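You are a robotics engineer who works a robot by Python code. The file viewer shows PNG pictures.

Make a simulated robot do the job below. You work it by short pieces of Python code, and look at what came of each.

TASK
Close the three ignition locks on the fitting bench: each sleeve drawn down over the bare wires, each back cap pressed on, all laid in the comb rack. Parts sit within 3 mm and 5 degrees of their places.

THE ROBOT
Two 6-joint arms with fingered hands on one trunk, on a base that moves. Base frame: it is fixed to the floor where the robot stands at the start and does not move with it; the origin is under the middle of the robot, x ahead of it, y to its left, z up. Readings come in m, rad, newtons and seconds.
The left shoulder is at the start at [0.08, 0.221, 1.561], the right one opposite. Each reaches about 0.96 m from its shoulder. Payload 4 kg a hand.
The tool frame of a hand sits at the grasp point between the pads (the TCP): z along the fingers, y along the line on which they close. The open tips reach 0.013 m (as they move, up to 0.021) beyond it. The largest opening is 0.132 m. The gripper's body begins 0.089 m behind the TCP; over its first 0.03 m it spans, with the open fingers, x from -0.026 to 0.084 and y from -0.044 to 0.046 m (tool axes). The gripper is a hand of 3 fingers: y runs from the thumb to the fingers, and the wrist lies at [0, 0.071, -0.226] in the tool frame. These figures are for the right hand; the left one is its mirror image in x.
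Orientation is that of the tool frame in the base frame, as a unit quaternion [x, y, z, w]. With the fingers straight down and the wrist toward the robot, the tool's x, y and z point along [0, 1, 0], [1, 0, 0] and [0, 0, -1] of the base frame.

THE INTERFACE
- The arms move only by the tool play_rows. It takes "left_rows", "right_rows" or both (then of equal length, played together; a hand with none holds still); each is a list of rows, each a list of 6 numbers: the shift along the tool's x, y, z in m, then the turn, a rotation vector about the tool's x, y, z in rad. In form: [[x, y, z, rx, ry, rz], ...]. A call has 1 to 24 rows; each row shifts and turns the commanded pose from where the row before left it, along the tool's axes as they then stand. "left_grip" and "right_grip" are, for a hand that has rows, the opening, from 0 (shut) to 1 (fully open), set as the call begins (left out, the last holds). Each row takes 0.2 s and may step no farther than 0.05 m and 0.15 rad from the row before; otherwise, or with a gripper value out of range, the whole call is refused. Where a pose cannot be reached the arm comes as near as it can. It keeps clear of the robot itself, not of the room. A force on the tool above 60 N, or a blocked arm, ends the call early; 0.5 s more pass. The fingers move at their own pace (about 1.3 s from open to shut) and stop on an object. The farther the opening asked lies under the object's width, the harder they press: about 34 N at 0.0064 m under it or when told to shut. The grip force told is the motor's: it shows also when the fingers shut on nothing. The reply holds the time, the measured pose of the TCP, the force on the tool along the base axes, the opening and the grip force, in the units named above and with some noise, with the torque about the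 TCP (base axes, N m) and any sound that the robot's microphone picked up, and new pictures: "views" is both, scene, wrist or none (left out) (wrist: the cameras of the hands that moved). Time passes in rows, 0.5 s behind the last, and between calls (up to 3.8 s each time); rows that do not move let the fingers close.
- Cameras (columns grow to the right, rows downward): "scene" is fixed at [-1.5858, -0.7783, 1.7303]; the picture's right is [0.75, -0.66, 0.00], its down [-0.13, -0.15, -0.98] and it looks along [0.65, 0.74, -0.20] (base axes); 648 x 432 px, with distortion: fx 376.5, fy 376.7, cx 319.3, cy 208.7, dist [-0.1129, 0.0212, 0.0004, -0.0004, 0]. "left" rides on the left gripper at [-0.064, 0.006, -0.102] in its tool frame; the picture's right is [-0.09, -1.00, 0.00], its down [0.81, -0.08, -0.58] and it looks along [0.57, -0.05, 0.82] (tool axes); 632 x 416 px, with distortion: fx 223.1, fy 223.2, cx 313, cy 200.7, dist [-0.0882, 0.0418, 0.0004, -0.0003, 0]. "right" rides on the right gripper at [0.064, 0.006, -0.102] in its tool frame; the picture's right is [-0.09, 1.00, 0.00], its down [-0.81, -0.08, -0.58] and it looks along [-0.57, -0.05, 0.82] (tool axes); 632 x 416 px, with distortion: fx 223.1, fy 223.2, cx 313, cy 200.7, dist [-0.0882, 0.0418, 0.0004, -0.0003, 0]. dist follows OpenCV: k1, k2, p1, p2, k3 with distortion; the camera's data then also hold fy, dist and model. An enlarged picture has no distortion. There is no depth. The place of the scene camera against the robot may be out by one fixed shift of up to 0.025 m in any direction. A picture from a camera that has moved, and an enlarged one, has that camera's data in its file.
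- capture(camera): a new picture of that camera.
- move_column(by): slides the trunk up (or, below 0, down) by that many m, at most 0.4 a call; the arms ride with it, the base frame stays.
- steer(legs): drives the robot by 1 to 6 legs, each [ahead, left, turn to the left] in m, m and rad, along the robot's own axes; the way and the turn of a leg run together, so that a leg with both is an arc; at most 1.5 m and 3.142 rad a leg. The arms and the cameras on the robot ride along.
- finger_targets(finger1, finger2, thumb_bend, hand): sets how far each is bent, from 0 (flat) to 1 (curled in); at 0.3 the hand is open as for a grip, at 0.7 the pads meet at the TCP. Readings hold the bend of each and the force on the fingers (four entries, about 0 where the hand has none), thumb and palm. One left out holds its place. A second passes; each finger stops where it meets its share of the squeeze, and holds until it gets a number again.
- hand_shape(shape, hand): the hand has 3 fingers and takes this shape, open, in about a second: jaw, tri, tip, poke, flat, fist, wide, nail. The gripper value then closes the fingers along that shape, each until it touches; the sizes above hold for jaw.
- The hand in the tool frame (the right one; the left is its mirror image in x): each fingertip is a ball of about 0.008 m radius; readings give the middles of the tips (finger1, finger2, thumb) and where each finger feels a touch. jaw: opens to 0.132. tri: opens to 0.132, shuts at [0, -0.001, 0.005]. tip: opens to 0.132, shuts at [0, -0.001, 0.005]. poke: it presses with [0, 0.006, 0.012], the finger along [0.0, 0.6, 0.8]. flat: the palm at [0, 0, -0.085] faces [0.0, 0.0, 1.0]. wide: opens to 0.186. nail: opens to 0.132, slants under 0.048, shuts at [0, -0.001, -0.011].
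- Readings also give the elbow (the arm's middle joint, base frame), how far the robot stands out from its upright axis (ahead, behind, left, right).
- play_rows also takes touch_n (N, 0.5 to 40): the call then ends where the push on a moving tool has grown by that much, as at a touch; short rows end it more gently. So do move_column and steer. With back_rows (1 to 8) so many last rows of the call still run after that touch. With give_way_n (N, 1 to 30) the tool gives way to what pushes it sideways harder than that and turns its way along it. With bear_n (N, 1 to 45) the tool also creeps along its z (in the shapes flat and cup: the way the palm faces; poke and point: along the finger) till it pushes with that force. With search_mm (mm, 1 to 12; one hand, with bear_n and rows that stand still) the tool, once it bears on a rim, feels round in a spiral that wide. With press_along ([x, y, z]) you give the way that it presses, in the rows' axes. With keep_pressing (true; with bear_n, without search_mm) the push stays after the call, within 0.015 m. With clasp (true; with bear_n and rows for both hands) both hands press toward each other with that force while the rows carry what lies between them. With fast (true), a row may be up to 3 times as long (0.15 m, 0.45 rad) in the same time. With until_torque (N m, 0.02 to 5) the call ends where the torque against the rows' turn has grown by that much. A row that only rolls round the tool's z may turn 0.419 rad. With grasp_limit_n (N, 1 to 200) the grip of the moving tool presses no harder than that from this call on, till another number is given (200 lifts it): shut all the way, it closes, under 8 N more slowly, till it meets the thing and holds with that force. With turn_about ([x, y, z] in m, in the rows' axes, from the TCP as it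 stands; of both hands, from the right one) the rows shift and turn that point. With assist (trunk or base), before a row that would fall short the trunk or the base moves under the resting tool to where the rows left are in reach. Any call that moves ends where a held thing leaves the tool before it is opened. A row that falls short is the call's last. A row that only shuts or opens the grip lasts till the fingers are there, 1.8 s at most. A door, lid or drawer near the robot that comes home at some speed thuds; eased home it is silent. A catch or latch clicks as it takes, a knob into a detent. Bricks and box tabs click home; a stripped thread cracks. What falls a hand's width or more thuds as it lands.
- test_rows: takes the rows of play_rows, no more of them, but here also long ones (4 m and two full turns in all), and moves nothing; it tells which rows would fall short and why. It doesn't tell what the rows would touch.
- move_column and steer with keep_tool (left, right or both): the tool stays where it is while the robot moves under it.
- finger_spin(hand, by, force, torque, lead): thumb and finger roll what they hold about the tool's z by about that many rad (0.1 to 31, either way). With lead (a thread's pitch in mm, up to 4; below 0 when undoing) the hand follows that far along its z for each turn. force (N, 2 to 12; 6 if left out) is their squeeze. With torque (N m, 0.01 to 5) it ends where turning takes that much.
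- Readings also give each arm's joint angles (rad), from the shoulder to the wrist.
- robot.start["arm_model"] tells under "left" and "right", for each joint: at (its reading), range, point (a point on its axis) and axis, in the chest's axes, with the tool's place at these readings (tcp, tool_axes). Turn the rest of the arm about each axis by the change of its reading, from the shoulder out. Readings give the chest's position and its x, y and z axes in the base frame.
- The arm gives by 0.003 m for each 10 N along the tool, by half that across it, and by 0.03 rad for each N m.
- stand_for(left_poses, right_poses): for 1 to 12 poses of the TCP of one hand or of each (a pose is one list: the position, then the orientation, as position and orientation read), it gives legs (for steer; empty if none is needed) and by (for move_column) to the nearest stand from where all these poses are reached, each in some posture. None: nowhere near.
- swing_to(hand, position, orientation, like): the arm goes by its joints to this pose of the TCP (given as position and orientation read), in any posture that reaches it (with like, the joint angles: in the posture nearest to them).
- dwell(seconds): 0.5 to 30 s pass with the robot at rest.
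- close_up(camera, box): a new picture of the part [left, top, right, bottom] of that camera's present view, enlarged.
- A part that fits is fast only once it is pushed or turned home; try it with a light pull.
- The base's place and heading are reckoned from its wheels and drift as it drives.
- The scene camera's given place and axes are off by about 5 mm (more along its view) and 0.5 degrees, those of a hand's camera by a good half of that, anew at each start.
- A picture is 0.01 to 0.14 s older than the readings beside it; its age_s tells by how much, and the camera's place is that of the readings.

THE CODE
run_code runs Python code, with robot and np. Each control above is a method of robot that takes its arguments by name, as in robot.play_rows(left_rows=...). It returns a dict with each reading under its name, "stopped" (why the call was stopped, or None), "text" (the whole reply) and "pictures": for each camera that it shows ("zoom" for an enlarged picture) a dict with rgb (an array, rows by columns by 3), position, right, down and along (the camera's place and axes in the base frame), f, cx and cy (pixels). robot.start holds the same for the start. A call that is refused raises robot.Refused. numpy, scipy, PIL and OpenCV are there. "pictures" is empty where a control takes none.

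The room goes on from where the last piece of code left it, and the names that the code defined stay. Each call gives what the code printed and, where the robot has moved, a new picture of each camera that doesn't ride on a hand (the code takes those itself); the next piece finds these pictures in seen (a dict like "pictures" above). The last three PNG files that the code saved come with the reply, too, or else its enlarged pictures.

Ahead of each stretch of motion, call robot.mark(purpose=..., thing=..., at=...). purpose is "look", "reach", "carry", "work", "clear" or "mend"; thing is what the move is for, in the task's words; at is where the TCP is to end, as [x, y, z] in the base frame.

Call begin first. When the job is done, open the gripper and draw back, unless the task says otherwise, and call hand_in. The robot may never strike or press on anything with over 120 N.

Request:
begin()

```text
The code runs in /workdir/runs/start0.
clock: 0.0
left_position: [0.7276, 0.2217, 1.0301]
left_orientation: [0.685, 0.685, 0.175, 0.174]
left_wrist_force: [0.4, -0.3, 0.1]
left_torque: [-0.01, 0.0, 0.02]
left_finger_gap: 0.1319
left_grip_force: 0.1
left_shape: jaw
left_bend: [0.3, 0.3, 0.3]
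left_finger forces: [0.1, 0.0, 0.0, 0.1, 0.0, 0.0]
left_fingertips: [[-0.0119, 0.0741, 0.0048], [0.0121, 0.074, 0.0051], [0.0007, -0.0748, 0.0048]]
left_joint angles: [0.0, 0.639, 0.0, 0.991, 0.0, -1.826, 0.0]
left_elbow: [0.3372, 0.2213, 1.2823]
right_position: [0.6514, -0.2015, 1.0085]
right_orientation: [0.708, 0.707, 0.0, -0.001]
right_wrist_force: [0.2, -0.1, -0.2]
right_torque: [-0.02, 0.0, -0.03]
right_finger_gap: 0.1318
right_grip_force: 0.1
right_shape: jaw
right_bend: [0.3, 0.3, 0.3]
right_finger forces: [0.0, 0.0, 0.0, 0.0, 0.1, 0.1]
right_fingertips: [[0.0113, 0.0735, 0.0052], [-0.0123, 0.0743, 0.0047], [-0.0004, -0.0753, 0.0042]]
right_joint angles: [-0.03, 0.89, 0.0, 0.438, 0.021, -2.025, 0.033]
right_elbow: [0.3938, -0.2128, 1.3514]
trunk travel left (down, up): [-0.814, 0.026]
robot x, y, heading: [-0.0009, 0.0048, 0.002]
stands out: [0.807, 0.29, 0.293, 0.295]
chest position: [0.0056, -0.0006, 1.561]
chest axes: [[1.0, 0.0, -0.0038], [0.0, 1.0, -0.0001], [0.0038, 0.0001, 1.0]]
at 0 s; pictures: scene
```

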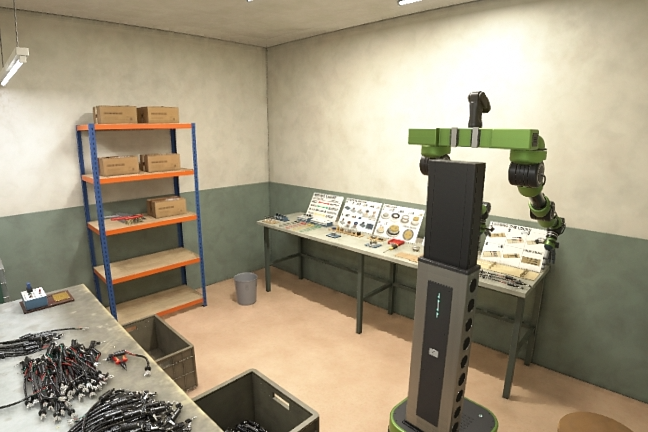

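```python
from PIL import Image
import json
print(robot.start.keys())
print(robot.start['arm_model'])
for c in ['scene','left','right']:
    r=robot.capture(camera=c)
    p=r['pictures'][c]
    Image.fromarray(p['rgb']).resize((p['rgb'].shape[1]*2,p['rgb'].shape[0]*2),Image.LANCZOS).save(f'{c}.png')
    print({k:v for k,v in p.items() if k!='rgb'})
```

```text
dict_keys(['stopped', 'text', 'clock', 'left_position', 'left_orientation', 'left_wrist_force', 'left_torque', 'left_finger_gap', 'left_grip_force', 'left_shape', 'left_bend', 'left_finger forces', 'left_fingertips', 'left_joint angles', 'left_elbow', 'right_position', 'right_orientation', 'right_wrist_force', 'right_torque', 'right_finger_gap', 'right_grip_force', 'right_shape', 'right_bend', 'right_finger forces', 'right_fingertips', 'right_joint angles', 'right_elbow', 'trunk travel left (down, up)', 'robot x, y, heading', 'stands out', 'chest position', 'chest axes', 'pictures', 'arm_model'])
{'left': {'at': [0.0, 0.63862, 0.0, 0.99135, 0.0, -1.82544, 0.0], 'range': [[-1.8675, 1.8675], [-1.15192, 2.16421], [0.0, 0.0], [0.03491, 2.56563], [-2.86234, 2.86234], [-2.00713, 2.00713], [-3.00197, 3.00197]], 'point': [[0.0736, 0.2207, 0.1041], [0.074, 0.2207, 0.0004], [0.1414, 0.2207, -0.0896], [0.3291, 0.2207, -0.277], [0.4407, 0.2207, -0.308], [0.6728, 0.2207, -0.2934], [0.6595, 0.2207, -0.3621]], 'axis': [[-0.0038, -0.0001, 1.0], [0.0, -1.0, -0.0001], [0.0, 0.0, 0.0], [0.0, -1.0, -0.0001], [-0.998, 0.0, -0.063], [0.0, -1.0, -0.0001], [0.1904, -0.0001, 0.9817]], 'slides': [False, False, False, False, False, False, False], 'tcp': [0.7204, 0.2208, -0.5249], 'tool_axes': [[0.0, 1.0, 0.0001], [0.8744, -0.0001, 0.4852], [0.4852, 0.0001, -0.8744]]}, 'right': {'at': [-0.03037, 0.89099, 0.0, 0.43773, 0.02164, -2.02441, 0.03281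], 'range': [[-1.8675, 1.8675], [-1.15192, 2.16421], [0.0, 0.0], [0.03491, 2.56563], [-2.86234, 2.86234], [-2.00713, 2.00713], [-3.00197, 3.00197]], 'point': [[0.0736, -0.2209, 0.104], [0.074, -0.2209, 0.0004], [0.1617, -0.2183, -0.07], [0.3901, -0.2113, -0.2046], [0.4875, -0.2084, -0.2673], [0.7134, -0.2015, -0.3222], [0.6687, -0.2015, -0.3761]], 'axis': [[0.0038, 0.0001, -1.0], [0.0304, -0.9995, 0.0001], [0.0, 0.0, 0.0], [0.0304, -0.9995, 0.0001], [0.9713, 0.0295, -0.236], [0.0253, -0.9995, -0.021], [-0.6381, 0.0001, -0.7699]], 'slides': [False, False, False, False, False, False, False], 'tcp': [0.644, -0.2015, -0.5482], 'tool_axes': [[0.0, 1.0, 0.0001], [1.0, 0.0, 0.006], [0.006, 0.0001, -1.0]]}}
{'position': array([-1.5858, -0.7783,  1.7303]), 'right': array([ 0.7523, -0.6588,  0.    ]), 'down': array([-0.131 , -0.1496, -0.98  ]), 'along': array([ 0.6456,  0.7373, -0.1989]), 'f': 376.5, 'cx': 319.3, 'cy': 208.7, 'fy': 376.7, 'dist': array([-0.1129,  0.0212,  0.0004, -0.0004,  0.    ]), 'model': 'radial', 'age_s': 0.101}
{'position': array([0.6854, 0.1577, 1.1239]), 'right': array([-0.8741, -0.092 , -0.477 ]), 'down': array([-0.3416,  0.8146,  0.4688]), 'along': array([ 0.3454,  0.5727, -0.7435]), 'f': 223.1, 'cx': 313.0, 'cy': 200.7, 'fy': 223.2, 'dist': array([-0.0882,  0.0418,  0.0004, -0.0003,  0.    ]), 'model': 'radial', 'age_s': 0.042}
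{'position': array([ 0.6574, -0.1373,  1.1098]), 'right': array([ 0.9957, -0.0922, -0.0019]), 'down': array([-0.0743, -0.8144,  0.5755]), 'along': array([-0.0547, -0.5729, -0.8178]), 'f': 223.1, 'cx': 313.0, 'cy': 200.7, 'fy': 223.2, 'dist': array([-0.0882,  0.0418,  0.0004, -0.0003,  0.    ]), 'model': 'radial', 'age_s': 0.029}
at 0 s; pictures: scene.png, left.png, right.png
```

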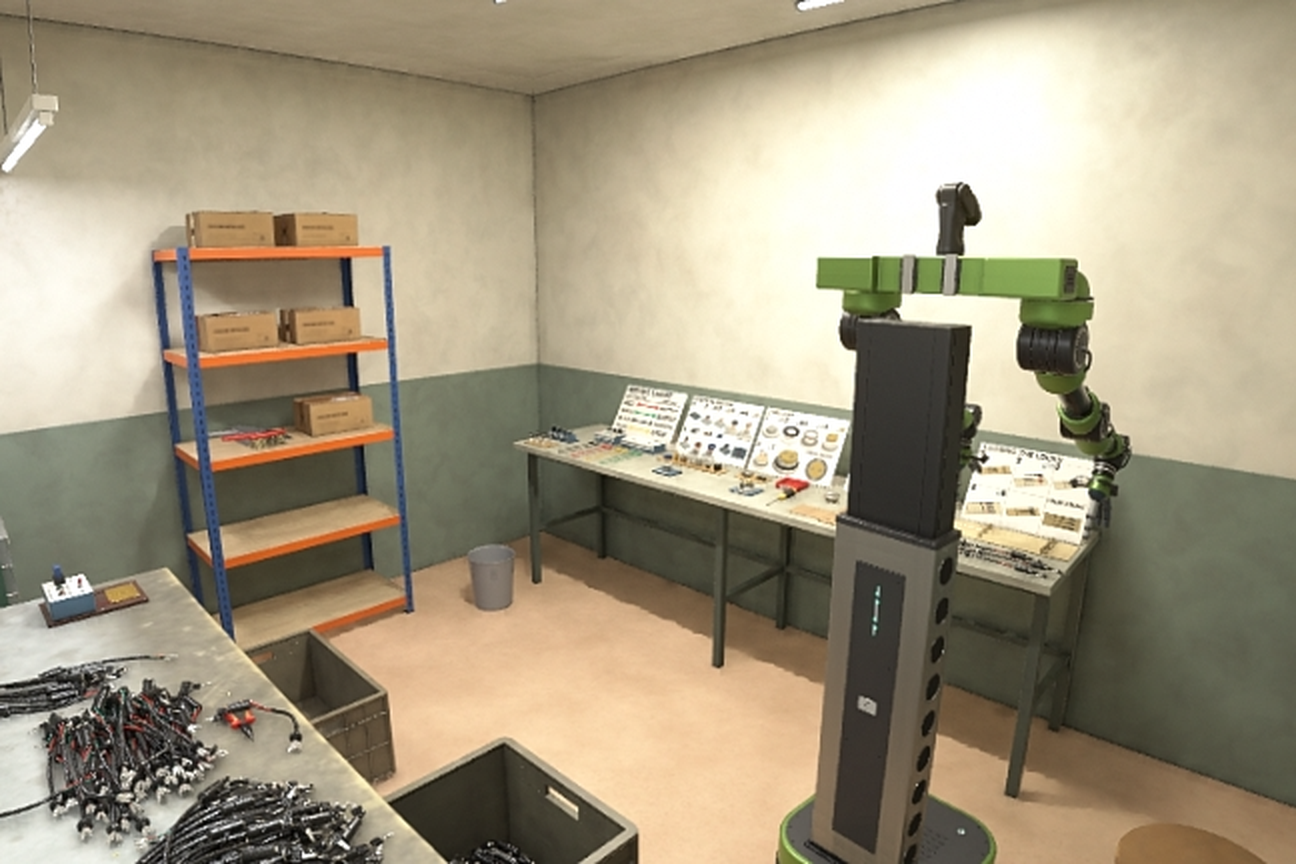

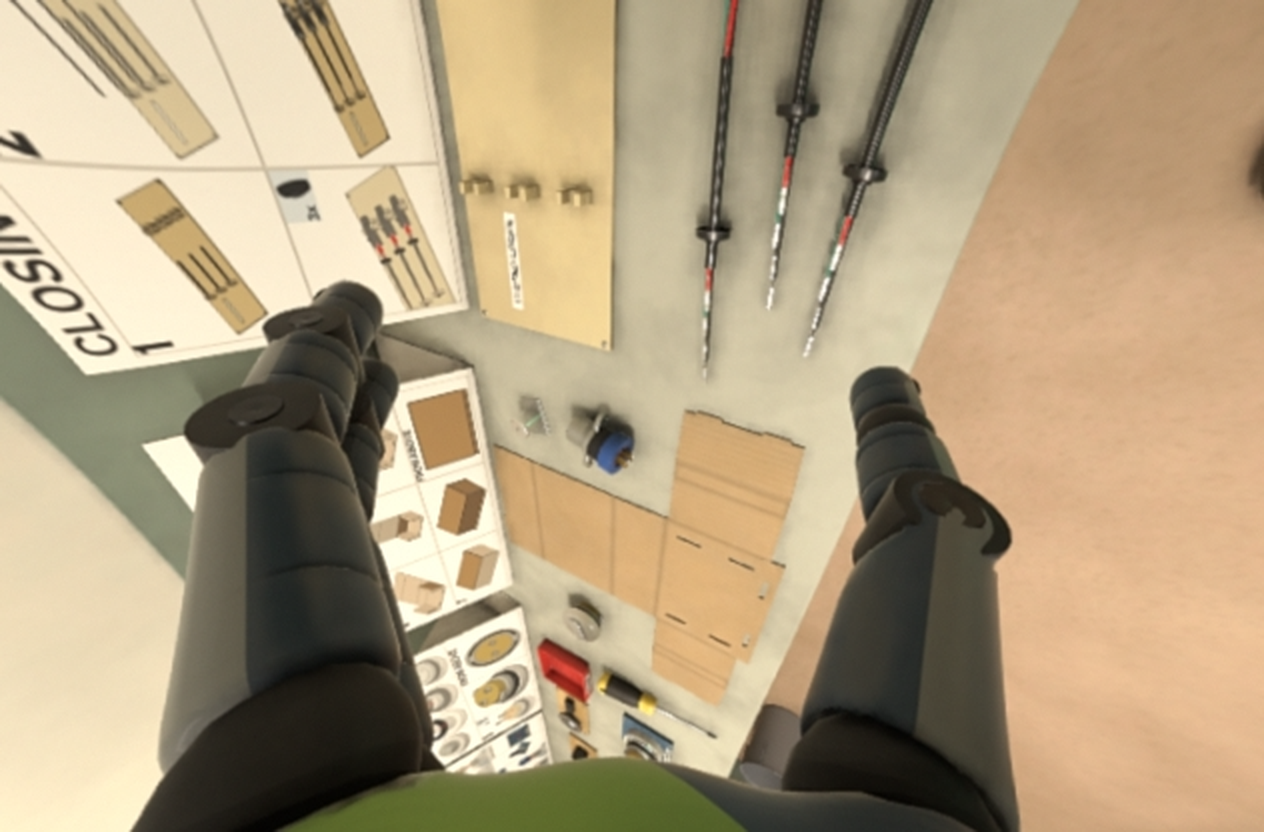

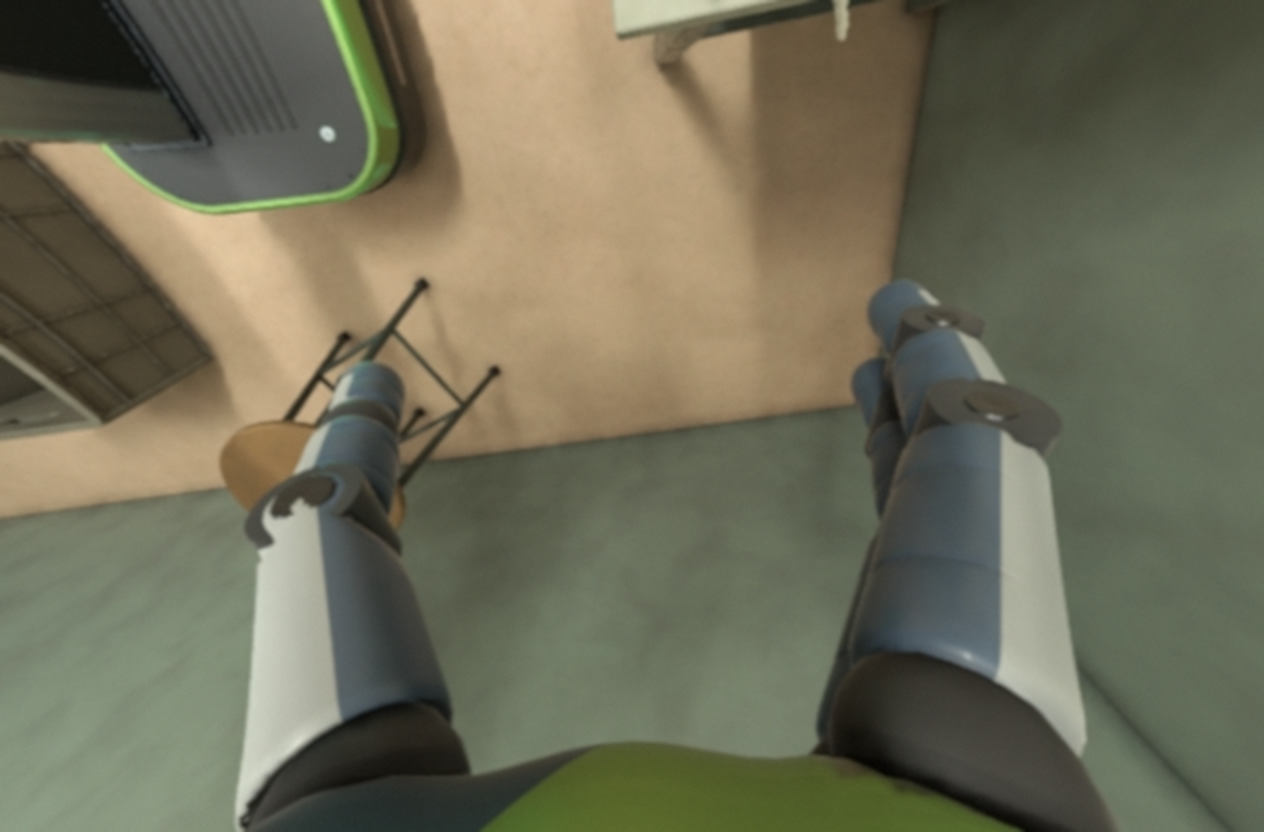

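```python
def zoom(cam,box,name,scale=None):
    r=robot.close_up(camera=cam,box=box)
    p=r['pictures']['zoom']
    im=Image.fromarray(p['rgb'])
    if scale: im=im.resize((int(im.width*scale),int(im.height*scale)),Image.LANCZOS)
    im.save(name+'.png')
    print(name,p['rgb'].shape,{k:v for k,v in p.items() if k!='rgb'})
    return p
z1=zoom('scene',[470,210,570,300],'z1',2)
z2=zoom('scene',[478,218,550,275],'z2',2)
z3=zoom('scene',[470,258,550,300],'z3',2)
```

```text
z1 (436, 648, 3) {'position': array([-1.5858, -0.7783,  1.7303]), 'right': array([ 0.7523, -0.6588,  0.    ]), 'down': array([-0.131 , -0.1496, -0.98  ]), 'along': array([ 0.6456,  0.7373, -0.1989]), 'f': 1721.9, 'cx': -635.7, 'cy': -6.1, 'age_s': 0.101}
z2 (436, 648, 3) {'position': array([-1.5858, -0.7783,  1.7303]), 'right': array([ 0.7523, -0.6588,  0.    ]), 'down': array([-0.131 , -0.1496, -0.98  ]), 'along': array([ 0.6456,  0.7373, -0.1989]), 'f': 2738.2, 'cx': -1145.6, 'cy': -68.6, 'age_s': 0.101}
z3 (436, 648, 3) {'position': array([-1.5858, -0.7783,  1.7303]), 'right': array([ 0.7523, -0.6588,  0.    ]), 'down': array([-0.131 , -0.1496, -0.98  ]), 'along': array([ 0.6456,  0.7373, -0.1989]), 'f': 2741.5, 'cx': -1120.5, 'cy': -314.4, 'age_s': 0.101}
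at 0 s; pictures: z1.png, z2.png, z3.png
```

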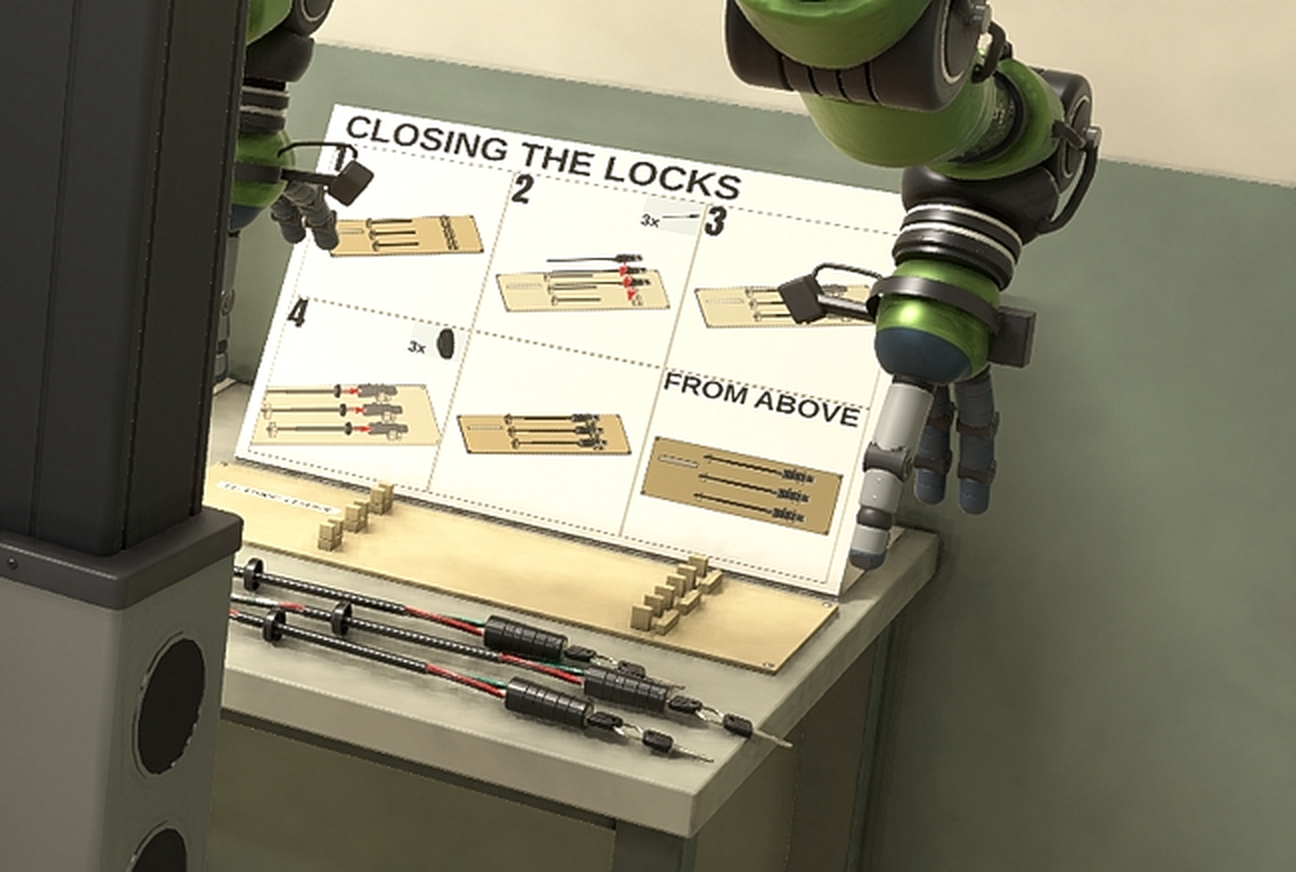

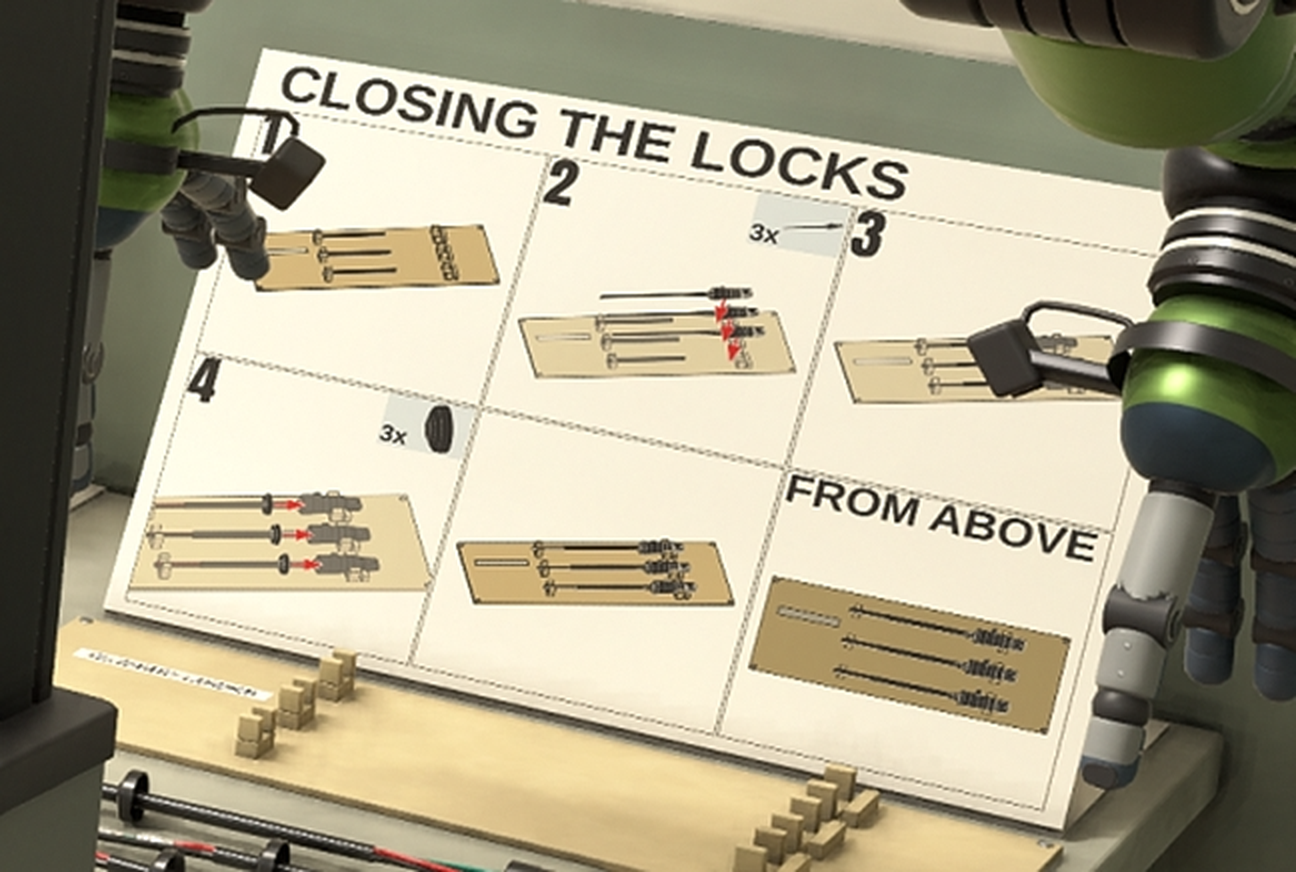

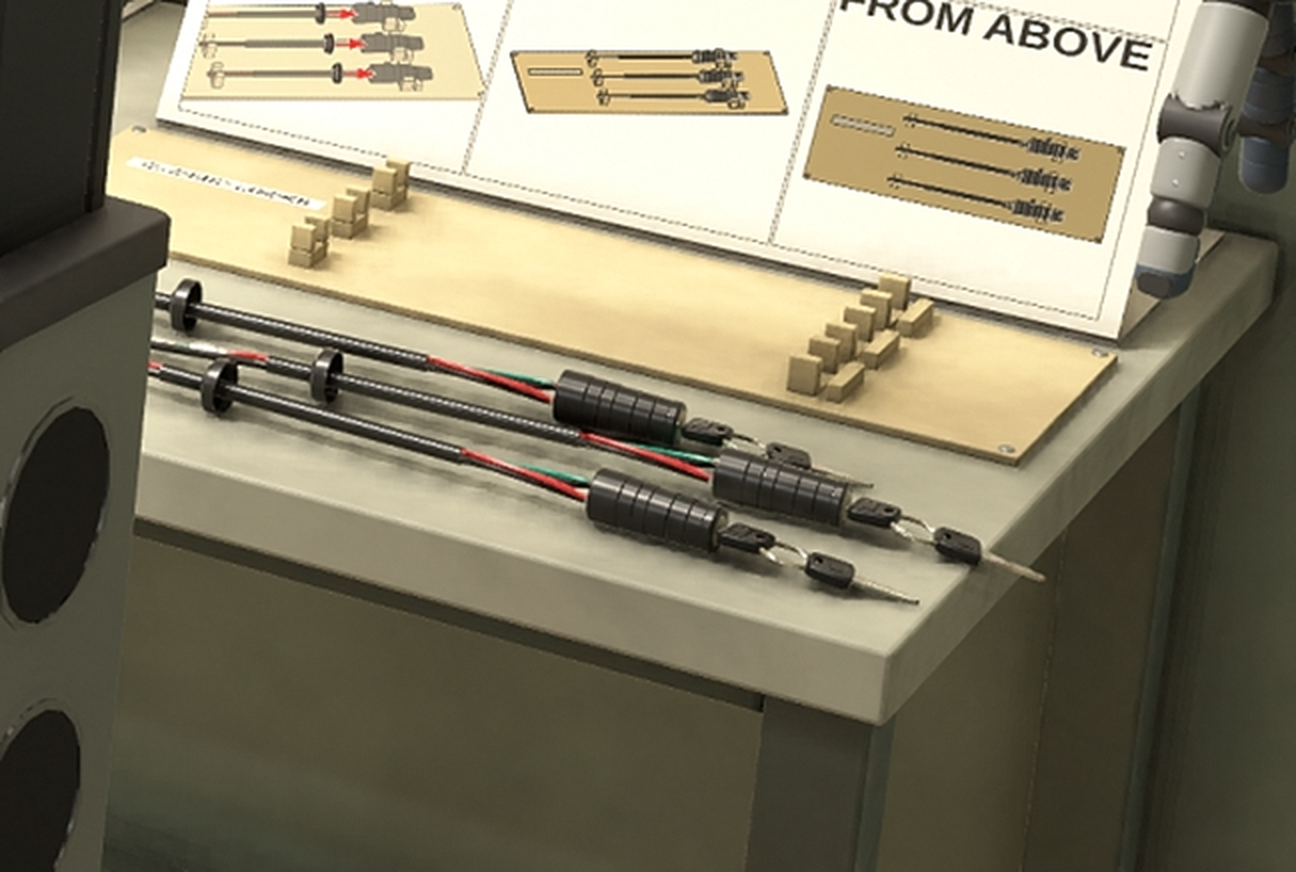

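```python
z4=zoom('left',[0,0,240,160],'z4',2)
z5=zoom('left',[210,0,480,200],'z5',2)
z6=zoom('left',[220,60,330,180],'z6',2)
```

```text
z4 (415, 632, 3) {'position': array([0.6854, 0.1577, 1.1239]), 'right': array([-0.8741, -0.092 , -0.477 ]), 'down': array([-0.3416,  0.8146,  0.4688]), 'along': array([ 0.3454,  0.5727, -0.7435]), 'f': 546.1, 'cx': 791.7, 'cy': 515.4, 'age_s': 0.042}
z5 (415, 632, 3) {'position': array([0.6854, 0.1577, 1.1239]), 'right': array([-0.8741, -0.092 , -0.477 ]), 'down': array([-0.3416,  0.8146,  0.4688]), 'along': array([ 0.3454,  0.5727, -0.7435]), 'f': 441.0, 'cx': 249.7, 'cy': 416.1, 'age_s': 0.042}
z6 (415, 632, 3) {'position': array([0.6854, 0.1577, 1.1239]), 'right': array([-0.8741, -0.092 , -0.477 ]), 'down': array([-0.3416,  0.8146,  0.4688]), 'along': array([ 0.3454,  0.5727, -0.7435]), 'f': 737.1, 'cx': 446.6, 'cy': 483.3, 'age_s': 0.042}
at 0 s; pictures: z4.png, z5.png, z6.png
```

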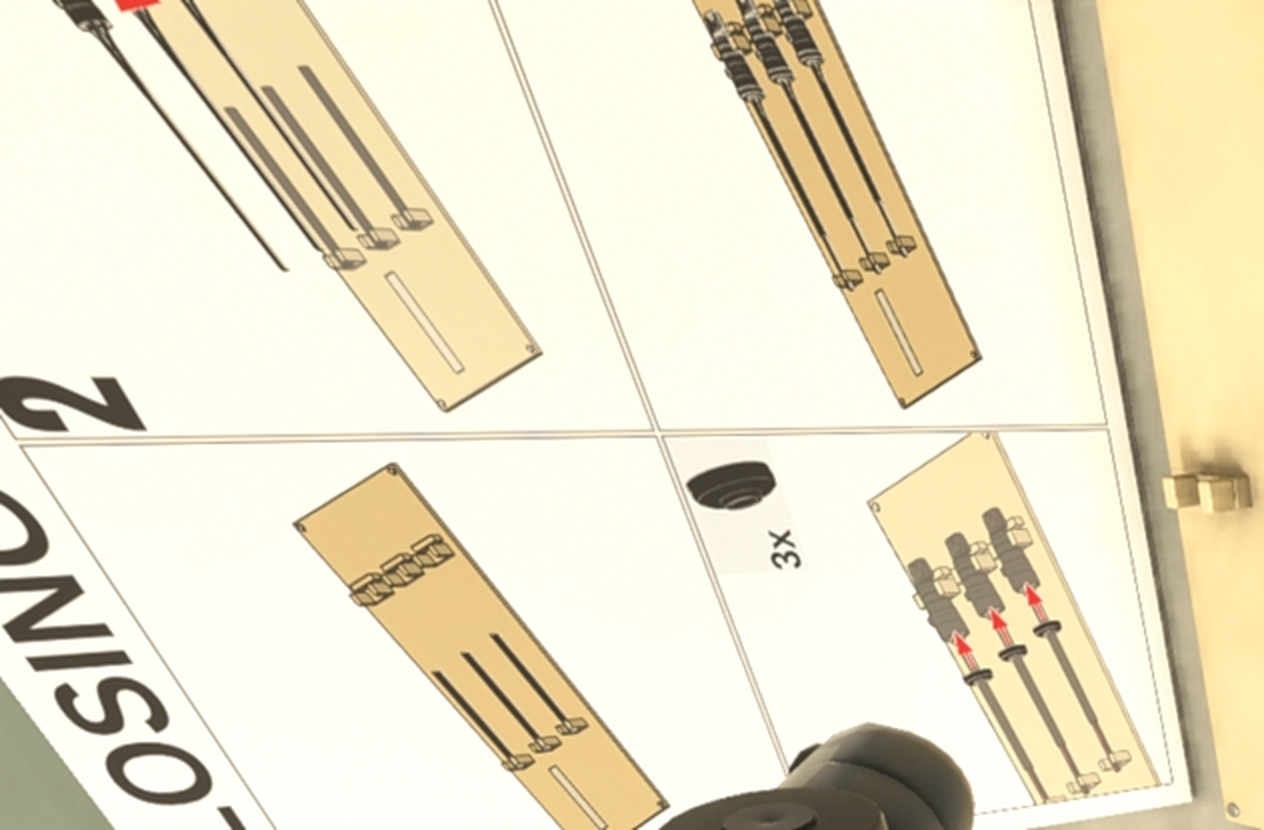

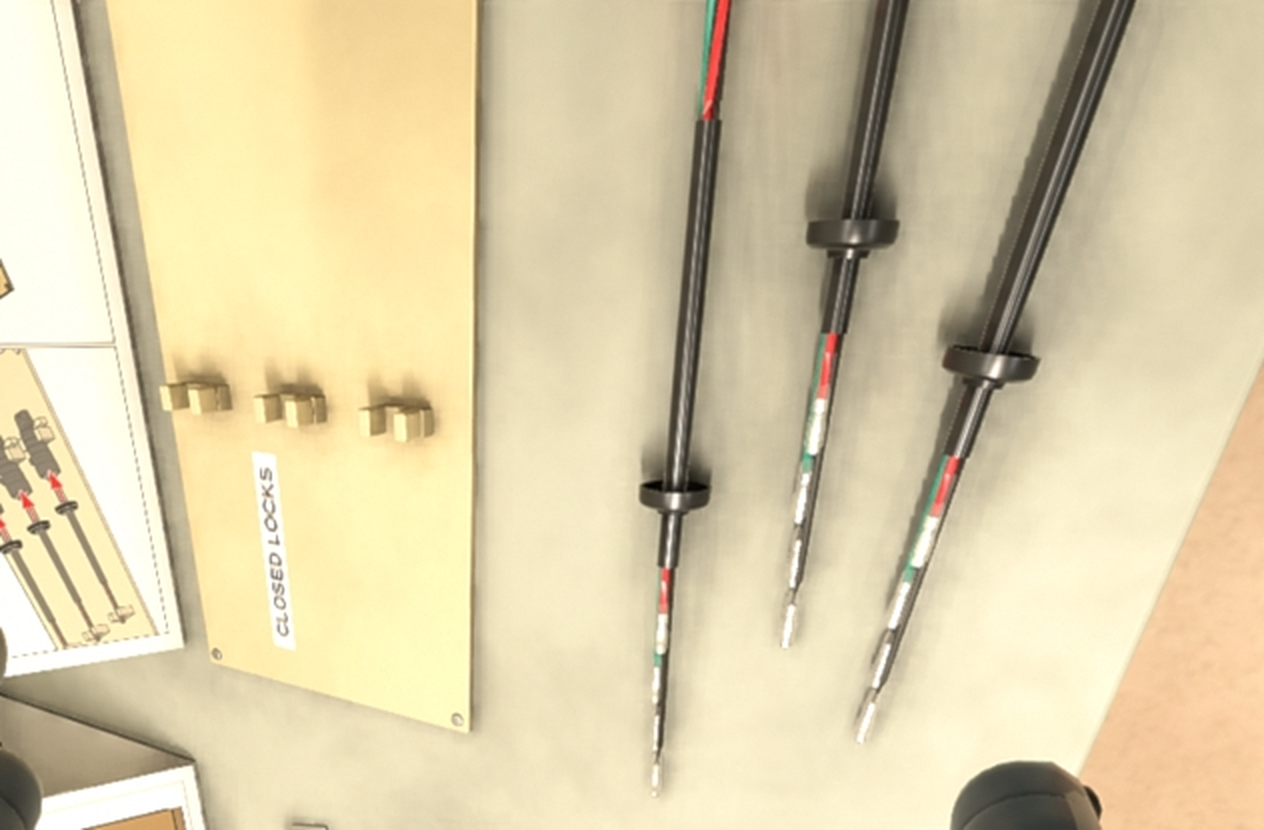

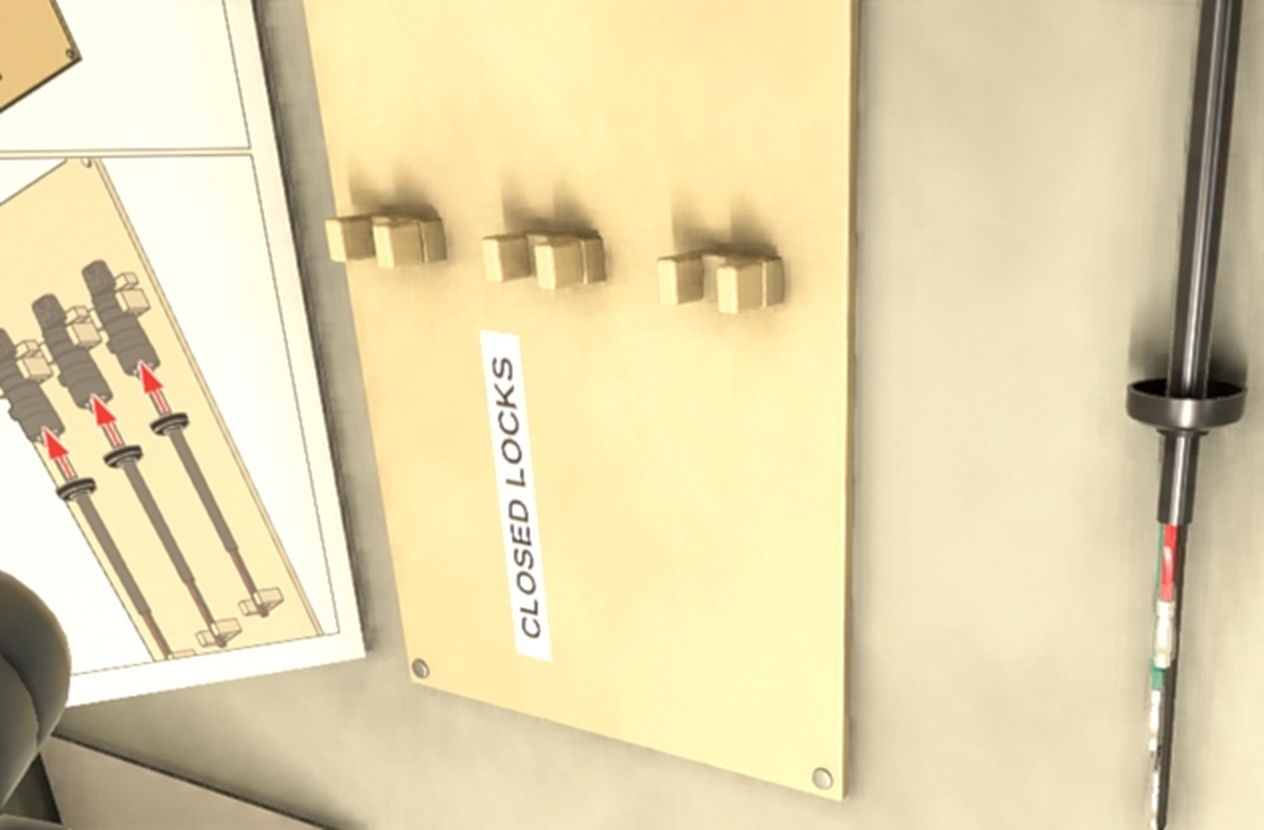

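```python
z7=zoom('scene',[500,262,548,294],'z7',2)
z8=zoom('scene',[520,236,550,266],'z8',2)
z9=zoom('scene',[478,228,526,260],'z9',2)
```

```text
z7 (436, 648, 3) {'position': array([-1.5858, -0.7783,  1.7303]), 'right': array([ 0.7523, -0.6588,  0.    ]), 'down': array([-0.131 , -0.1496, -0.98  ]), 'along': array([ 0.6456,  0.7373, -0.1989]), 'f': 4497.8, 'cx': -2223.1, 'cy': -643.7, 'age_s': 0.101}
z8 (436, 648, 3) {'position': array([-1.5858, -0.7783,  1.7303]), 'right': array([ 0.7523, -0.6588,  0.    ]), 'down': array([-0.131 , -0.1496, -0.98  ]), 'along': array([ 0.6456,  0.7373, -0.1989]), 'f': 5130.2, 'cx': -2738.4, 'cy': -382.5, 'age_s': 0.101}
z9 (436, 648, 3) {'position': array([-1.5858, -0.7783,  1.7303]), 'right': array([ 0.7523, -0.6588,  0.    ]), 'down': array([-0.131 , -0.1496, -0.98  ]), 'along': array([ 0.6456,  0.7373, -0.1989]), 'f': 4642.9, 'cx': -1998.7, 'cy': -231.4, 'age_s': 0.101}
at 0 s; pictures: z7.png, z8.png, z9.png
```

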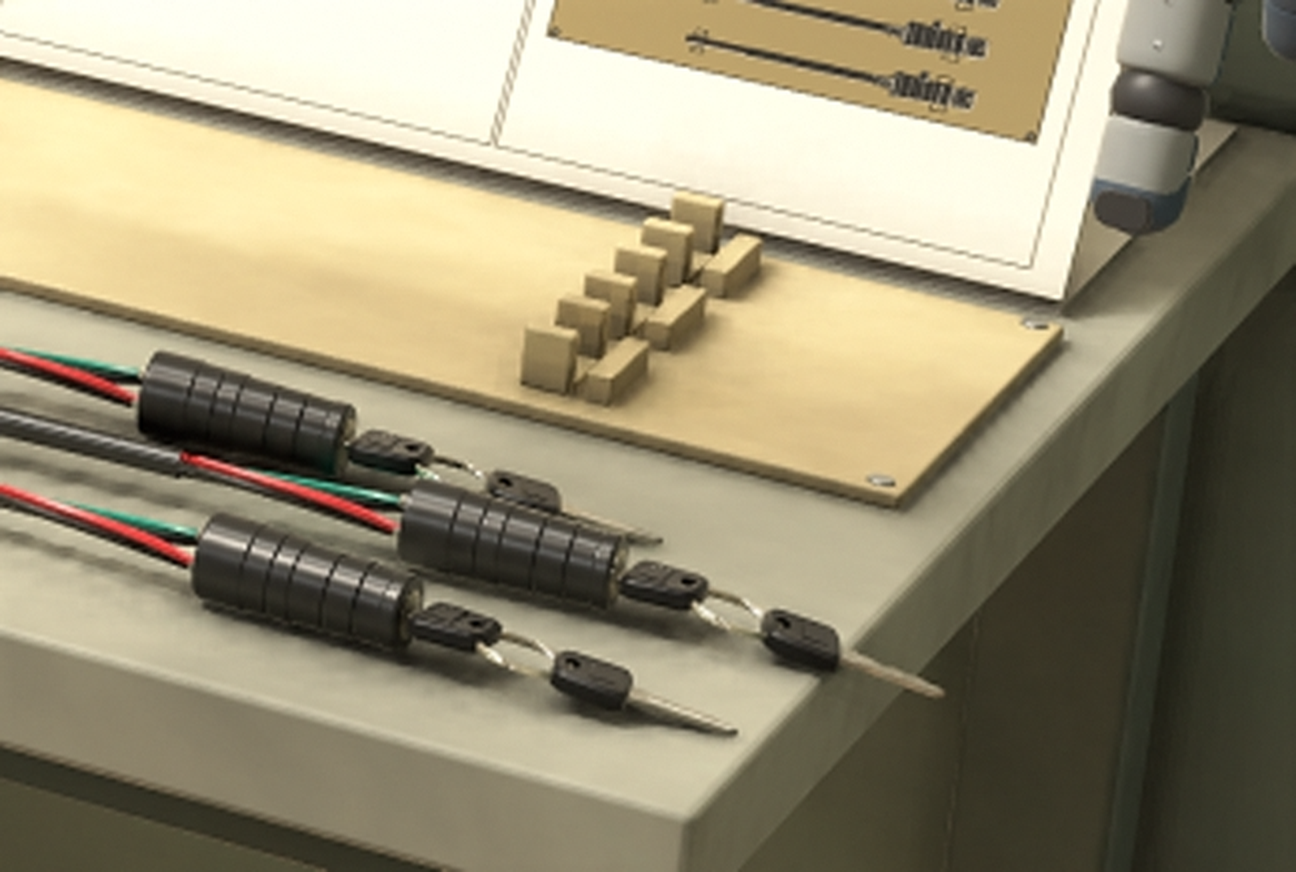

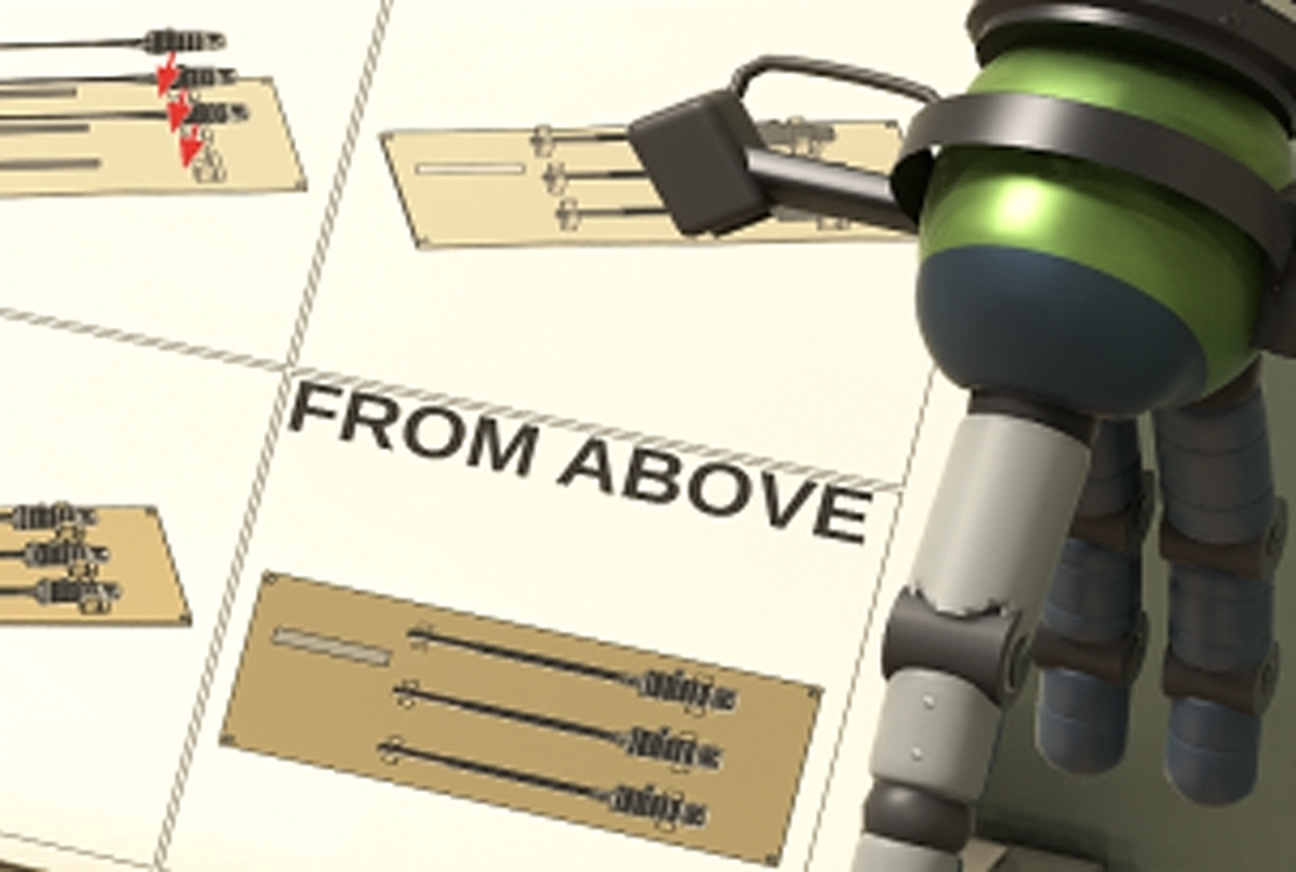

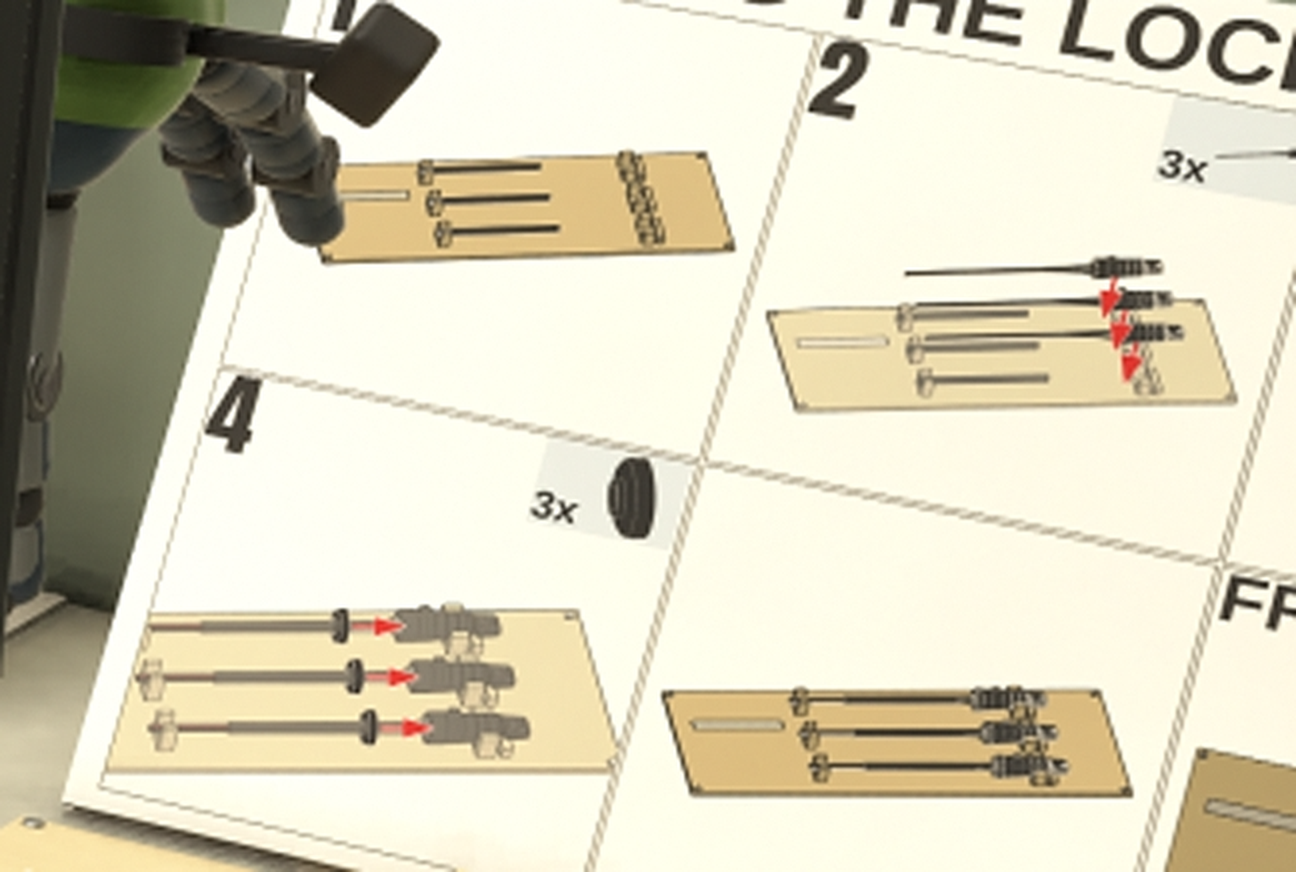

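```python
import cv2
from scipy.spatial.transform import Rotation as Rot
np.set_printoptions(precision=4,suppress=True,linewidth=150)
def ray(p,u,v,s=1):
    u=(u+0.5)/s-0.5; v=(v+0.5)/s-0.5
    if 'dist' in p and p.get('dist') is not None:
        K=np.array([[p['f'],0,p['cx']],[0,p.get('fy',p['f']),p['cy']],[0,0,1.]])
        xy=cv2.undistortPointsIter(np.array([[[u,v]]],float),K,np.array(p['dist']),None,None,(3,50,1e-9))[0,0]
    else: xy=((u-p['cx'])/p['f'],(v-p['cy'])/p['f'])
    d=np.array(p['right'])*xy[0]+np.array(p['down'])*xy[1]+np.array(p['along'])
    return np.array(p['position']),d/np.linalg.norm(d)
def tri(*rays):
    A=np.zeros((3,3));b=np.zeros(3)
    for o,d in rays:
        M=np.eye(3)-np.outer(d,d);A+=M;b+=M@o
    x=np.linalg.solve(A,b)
    return x,[round(float(np.linalg.norm(np.cross(x-o,d))),4) for o,d in rays]
def onz(p,u,v,z,s=1):
    o,d=ray(p,u,v,s);return o+d*(z-o[2])/d[2]
def proj(p,X,s=1):
    X=np.atleast_2d(X)-np.array(p['position'])
    c=np.stack([X@np.array(p['right']),X@np.array(p['down']),X@np.array(p['along'])],1)
    if p.get('dist') is not None:
        K=np.array([[p['f'],0,p['cx']],[0,p.get('fy',p['f']),p['cy']],[0,0,1.]])
        uv=cv2.projectPoints(c,np.zeros(3),np.zeros(3),K,np.array(p['dist']))[0][:,0]
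    else: uv=c[:,:2]/c[:,2:]*p['f']+[p['cx'],p['cy']]
    return (uv+0.5)*s-0.5
for n,a,b in [('cap1',(675,495),(185,305)),('cap2',(853,233),(325,375)),('cap3',(991,363),(218,386)),('sleeve1 end',(709,121),(429,363)),('screw far left',(216,654),(138,129)),('fork near top',(405,428),(305,226)),('fork far',(172,396),(397,163))]:
    print(n,tri(ray(z5,*a,2),ray(z3,*b,2)))
```

```text
cap1 (array([0.768 , 0.2412, 0.8303]), [0.0143, 0.0143])
cap2 (array([0.733 , 0.1649, 0.8326]), [0.0125, 0.0125])
cap3 (array([0.6899, 0.1905, 0.8291]), [0.0133, 0.0133])
sleeve1 end (array([0.777 , 0.1421, 0.8351]), [0.0104, 0.0104])
screw far left (array([0.9865, 0.3657, 0.8265]), [0.0169, 0.0169])
fork near top (array([0.8594, 0.2321, 0.8506]), [0.0127, 0.0127])
fork far (array([0.955 , 0.2345, 0.86  ]), [0.0117, 0.0117])
at 0 s; pictures: none, as the robot has not moved
```

```python
from scipy.optimize import least_squares
AM=robot.start['arm_model']
def fk(hand,q,pts=False):
    m=AM[hand];R=np.eye(3);t=np.zeros(3);P=[]
    for i in range(7):
        a=np.array(m['axis'][i]);p=np.array(m['point'][i])
        P.append(R@p+t)
        if np.linalg.norm(a)<.5: continue
        Ri=Rot.from_rotvec(a/np.linalg.norm(a)*(q[i]-m['at'][i])).as_matrix()
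        t=R@(p-Ri@p)+t;R=R@Ri
    T=np.array(m['tool_axes']).T
    out=(R@np.array(m['tcp'])+t,R@T)
    return out+(P,) if pts else out
def ik(hand,p,R,chest,q0=None,n=25,yaw=0):
    m=AM[hand];idx=[0,1,3,4,5,6]
    lo=np.array([m['range'][i][0] for i in idx]);hi=np.array([m['range'][i][1] for i in idx])
    Rc=Rot.from_euler('z',yaw).as_matrix()
    pl=Rc.T@(np.array(p)-chest);Rl=Rc.T@R
    def full(x):
        q=np.zeros(7);q[idx]=x;return q
    def res(x):
        a,b=fk(hand,full(x));return np.r_[(a-pl)*3,Rot.from_matrix(b@Rl.T).as_rotvec()]
    sols=[];rng=np.random.default_rng(0)
    starts=[np.clip(np.array(q0)[idx],lo+1e-4,hi-1e-4)] if q0 is not None else [rng.uniform(lo,hi) for _ in range(n)]
    for s in starts:
        r=least_squares(res,s,bounds=(lo,hi))
        if q0 is not None: return full(r.x),np.linalg.norm(r.fun)
        if np.linalg.norm(r.fun)<2e-3 and not any(np.abs(full(r.x)-k).max()<.05 for k in sols): sols.append(full(r.x))
    return sols
R0=np.array([[0,1,0],[1,0,0],[0,0,-1.]]).T
def Rz(d):return Rot.from_euler('z',d,degrees=True).as_matrix()
def Rx(d):return Rot.from_euler('x',d,degrees=True).as_matrix()
def Ry(d):return Rot.from_euler('y',d,degrees=True).as_matrix()
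RF=Rz(180)@R0
print(fk('right',robot.start['right_joint angles']))
for ch in [(0.25,0.05,1.40),(0.25,0.05,1.55),(0.25,0.1,1.3)]:
  print('chest',ch)
  for nm,R in [('norm',R0),('flip',RF)]:
    for p in [(0.69,0.02,0.835),(0.95,0.0,0.845)]:
        print(' right',nm,p,[s.round(2) for s in ik('right',p,R,np.array(ch),n=12)])
    for p in [(0.72,0.25,0.9),(0.72,0.09,0.9)]:
        print(' left',nm,p,[s.round(2) for s in ik('left',p,Rx(-20)@R,np.array(ch),n=12)])
```

```text
(array([ 0.6434, -0.2019, -0.5487]), array([[ 0.0004,  1.    ,  0.0047],
       [ 1.    , -0.0003, -0.0007],
       [-0.0007,  0.0047, -1.    ]]))
chest (0.25, 0.05, 1.4)
 right norm (0.69, 0.02, 0.835) []
 right norm (0.95, 0.0, 0.845) []
 left norm (0.72, 0.25, 0.9) []
 left norm (0.72, 0.09, 0.9) []
 right flip (0.69, 0.02, 0.835) [array([-0.58, -0.08,  0.  ,  1.86,  2.76,  1.2 ,  0.61]), array([-0.58, -0.08,  0.  ,  1.86, -0.38, -1.2 , -2.53])]
 right flip (0.95, 0.0, 0.845) [array([-0.3 ,  0.58,  0.  ,  0.98, -0.24, -0.91, -2.76])]
 left flip (0.72, 0.25, 0.9) [array([ 0.17, -0.11,  0.  ,  2.05, -2.75,  1.28, -0.03])]
 left flip (0.72, 0.09, 0.9) [array([-0.31, -0.08,  0.  ,  2.02,  0.06, -1.18, -2.7 ])]
chest (0.25, 0.05, 1.55)
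 right norm (0.69, 0.02, 0.835) [array([-0.41,  0.36,  0.  ,  0.86,  0.27, -1.87,  0.41])]
 right norm (0.95, 0.0, 0.845) []
 left norm (0.72, 0.25, 0.9) []
 left norm (0.72, 0.09, 0.9) []
 right flip (0.69, 0.02, 0.835) [array([-0.58, -0.03,  0.  ,  1.37,  2.63,  0.8 ,  0.83]), array([-0.58, -0.03,  0.  ,  1.37, -0.51, -0.8 , -2.31])]
 right flip (0.95, 0.0, 0.845) []
 left flip (0.72, 0.25, 0.9) [array([ 0.17, -0.13,  0.  ,  1.62, -2.64,  0.88, -0.24]), array([ 0.17, -0.13,  0.  ,  1.62,  0.5 , -0.88,  2.9 ])]
 left flip (0.72, 0.09, 0.9) [array([-0.31, -0.1 ,  0.  ,  1.59,  0.08, -0.74, -2.74])]
chest (0.25, 0.1, 1.3)
 right norm (0.69, 0.02, 0.835) []
 right norm (0.95, 0.0, 0.845) []
 left norm (0.72, 0.25, 0.9) []
 left norm (0.72, 0.09, 0.9) []
 right flip (0.69, 0.02, 0.835) [array([-0.45, -0.07,  0.  ,  2.16,  2.86,  1.45,  0.39]), array([-0.45, -0.07,  0.  ,  2.16, -0.28, -1.45, -2.75])]
 right flip (0.95, 0.0, 0.845) [array([-0.21,  0.55,  0.  ,  1.32, -0.15, -1.2 , -2.92])]
 left flip (0.72, 0.25, 0.9) [array([ 0.02, -0.01,  0.  ,  2.26, -2.86,  1.53,  0.2 ]), array([ 0.02, -0.01,  0.  ,  2.26,  0.28, -1.53, -2.94])]
 left flip (0.72, 0.09, 0.9) [array([-0.44,  0.08,  0.  ,  2.16, -0.04, -1.47, -2.58])]
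at 0 s; pictures: none, as the robot has not moved
```

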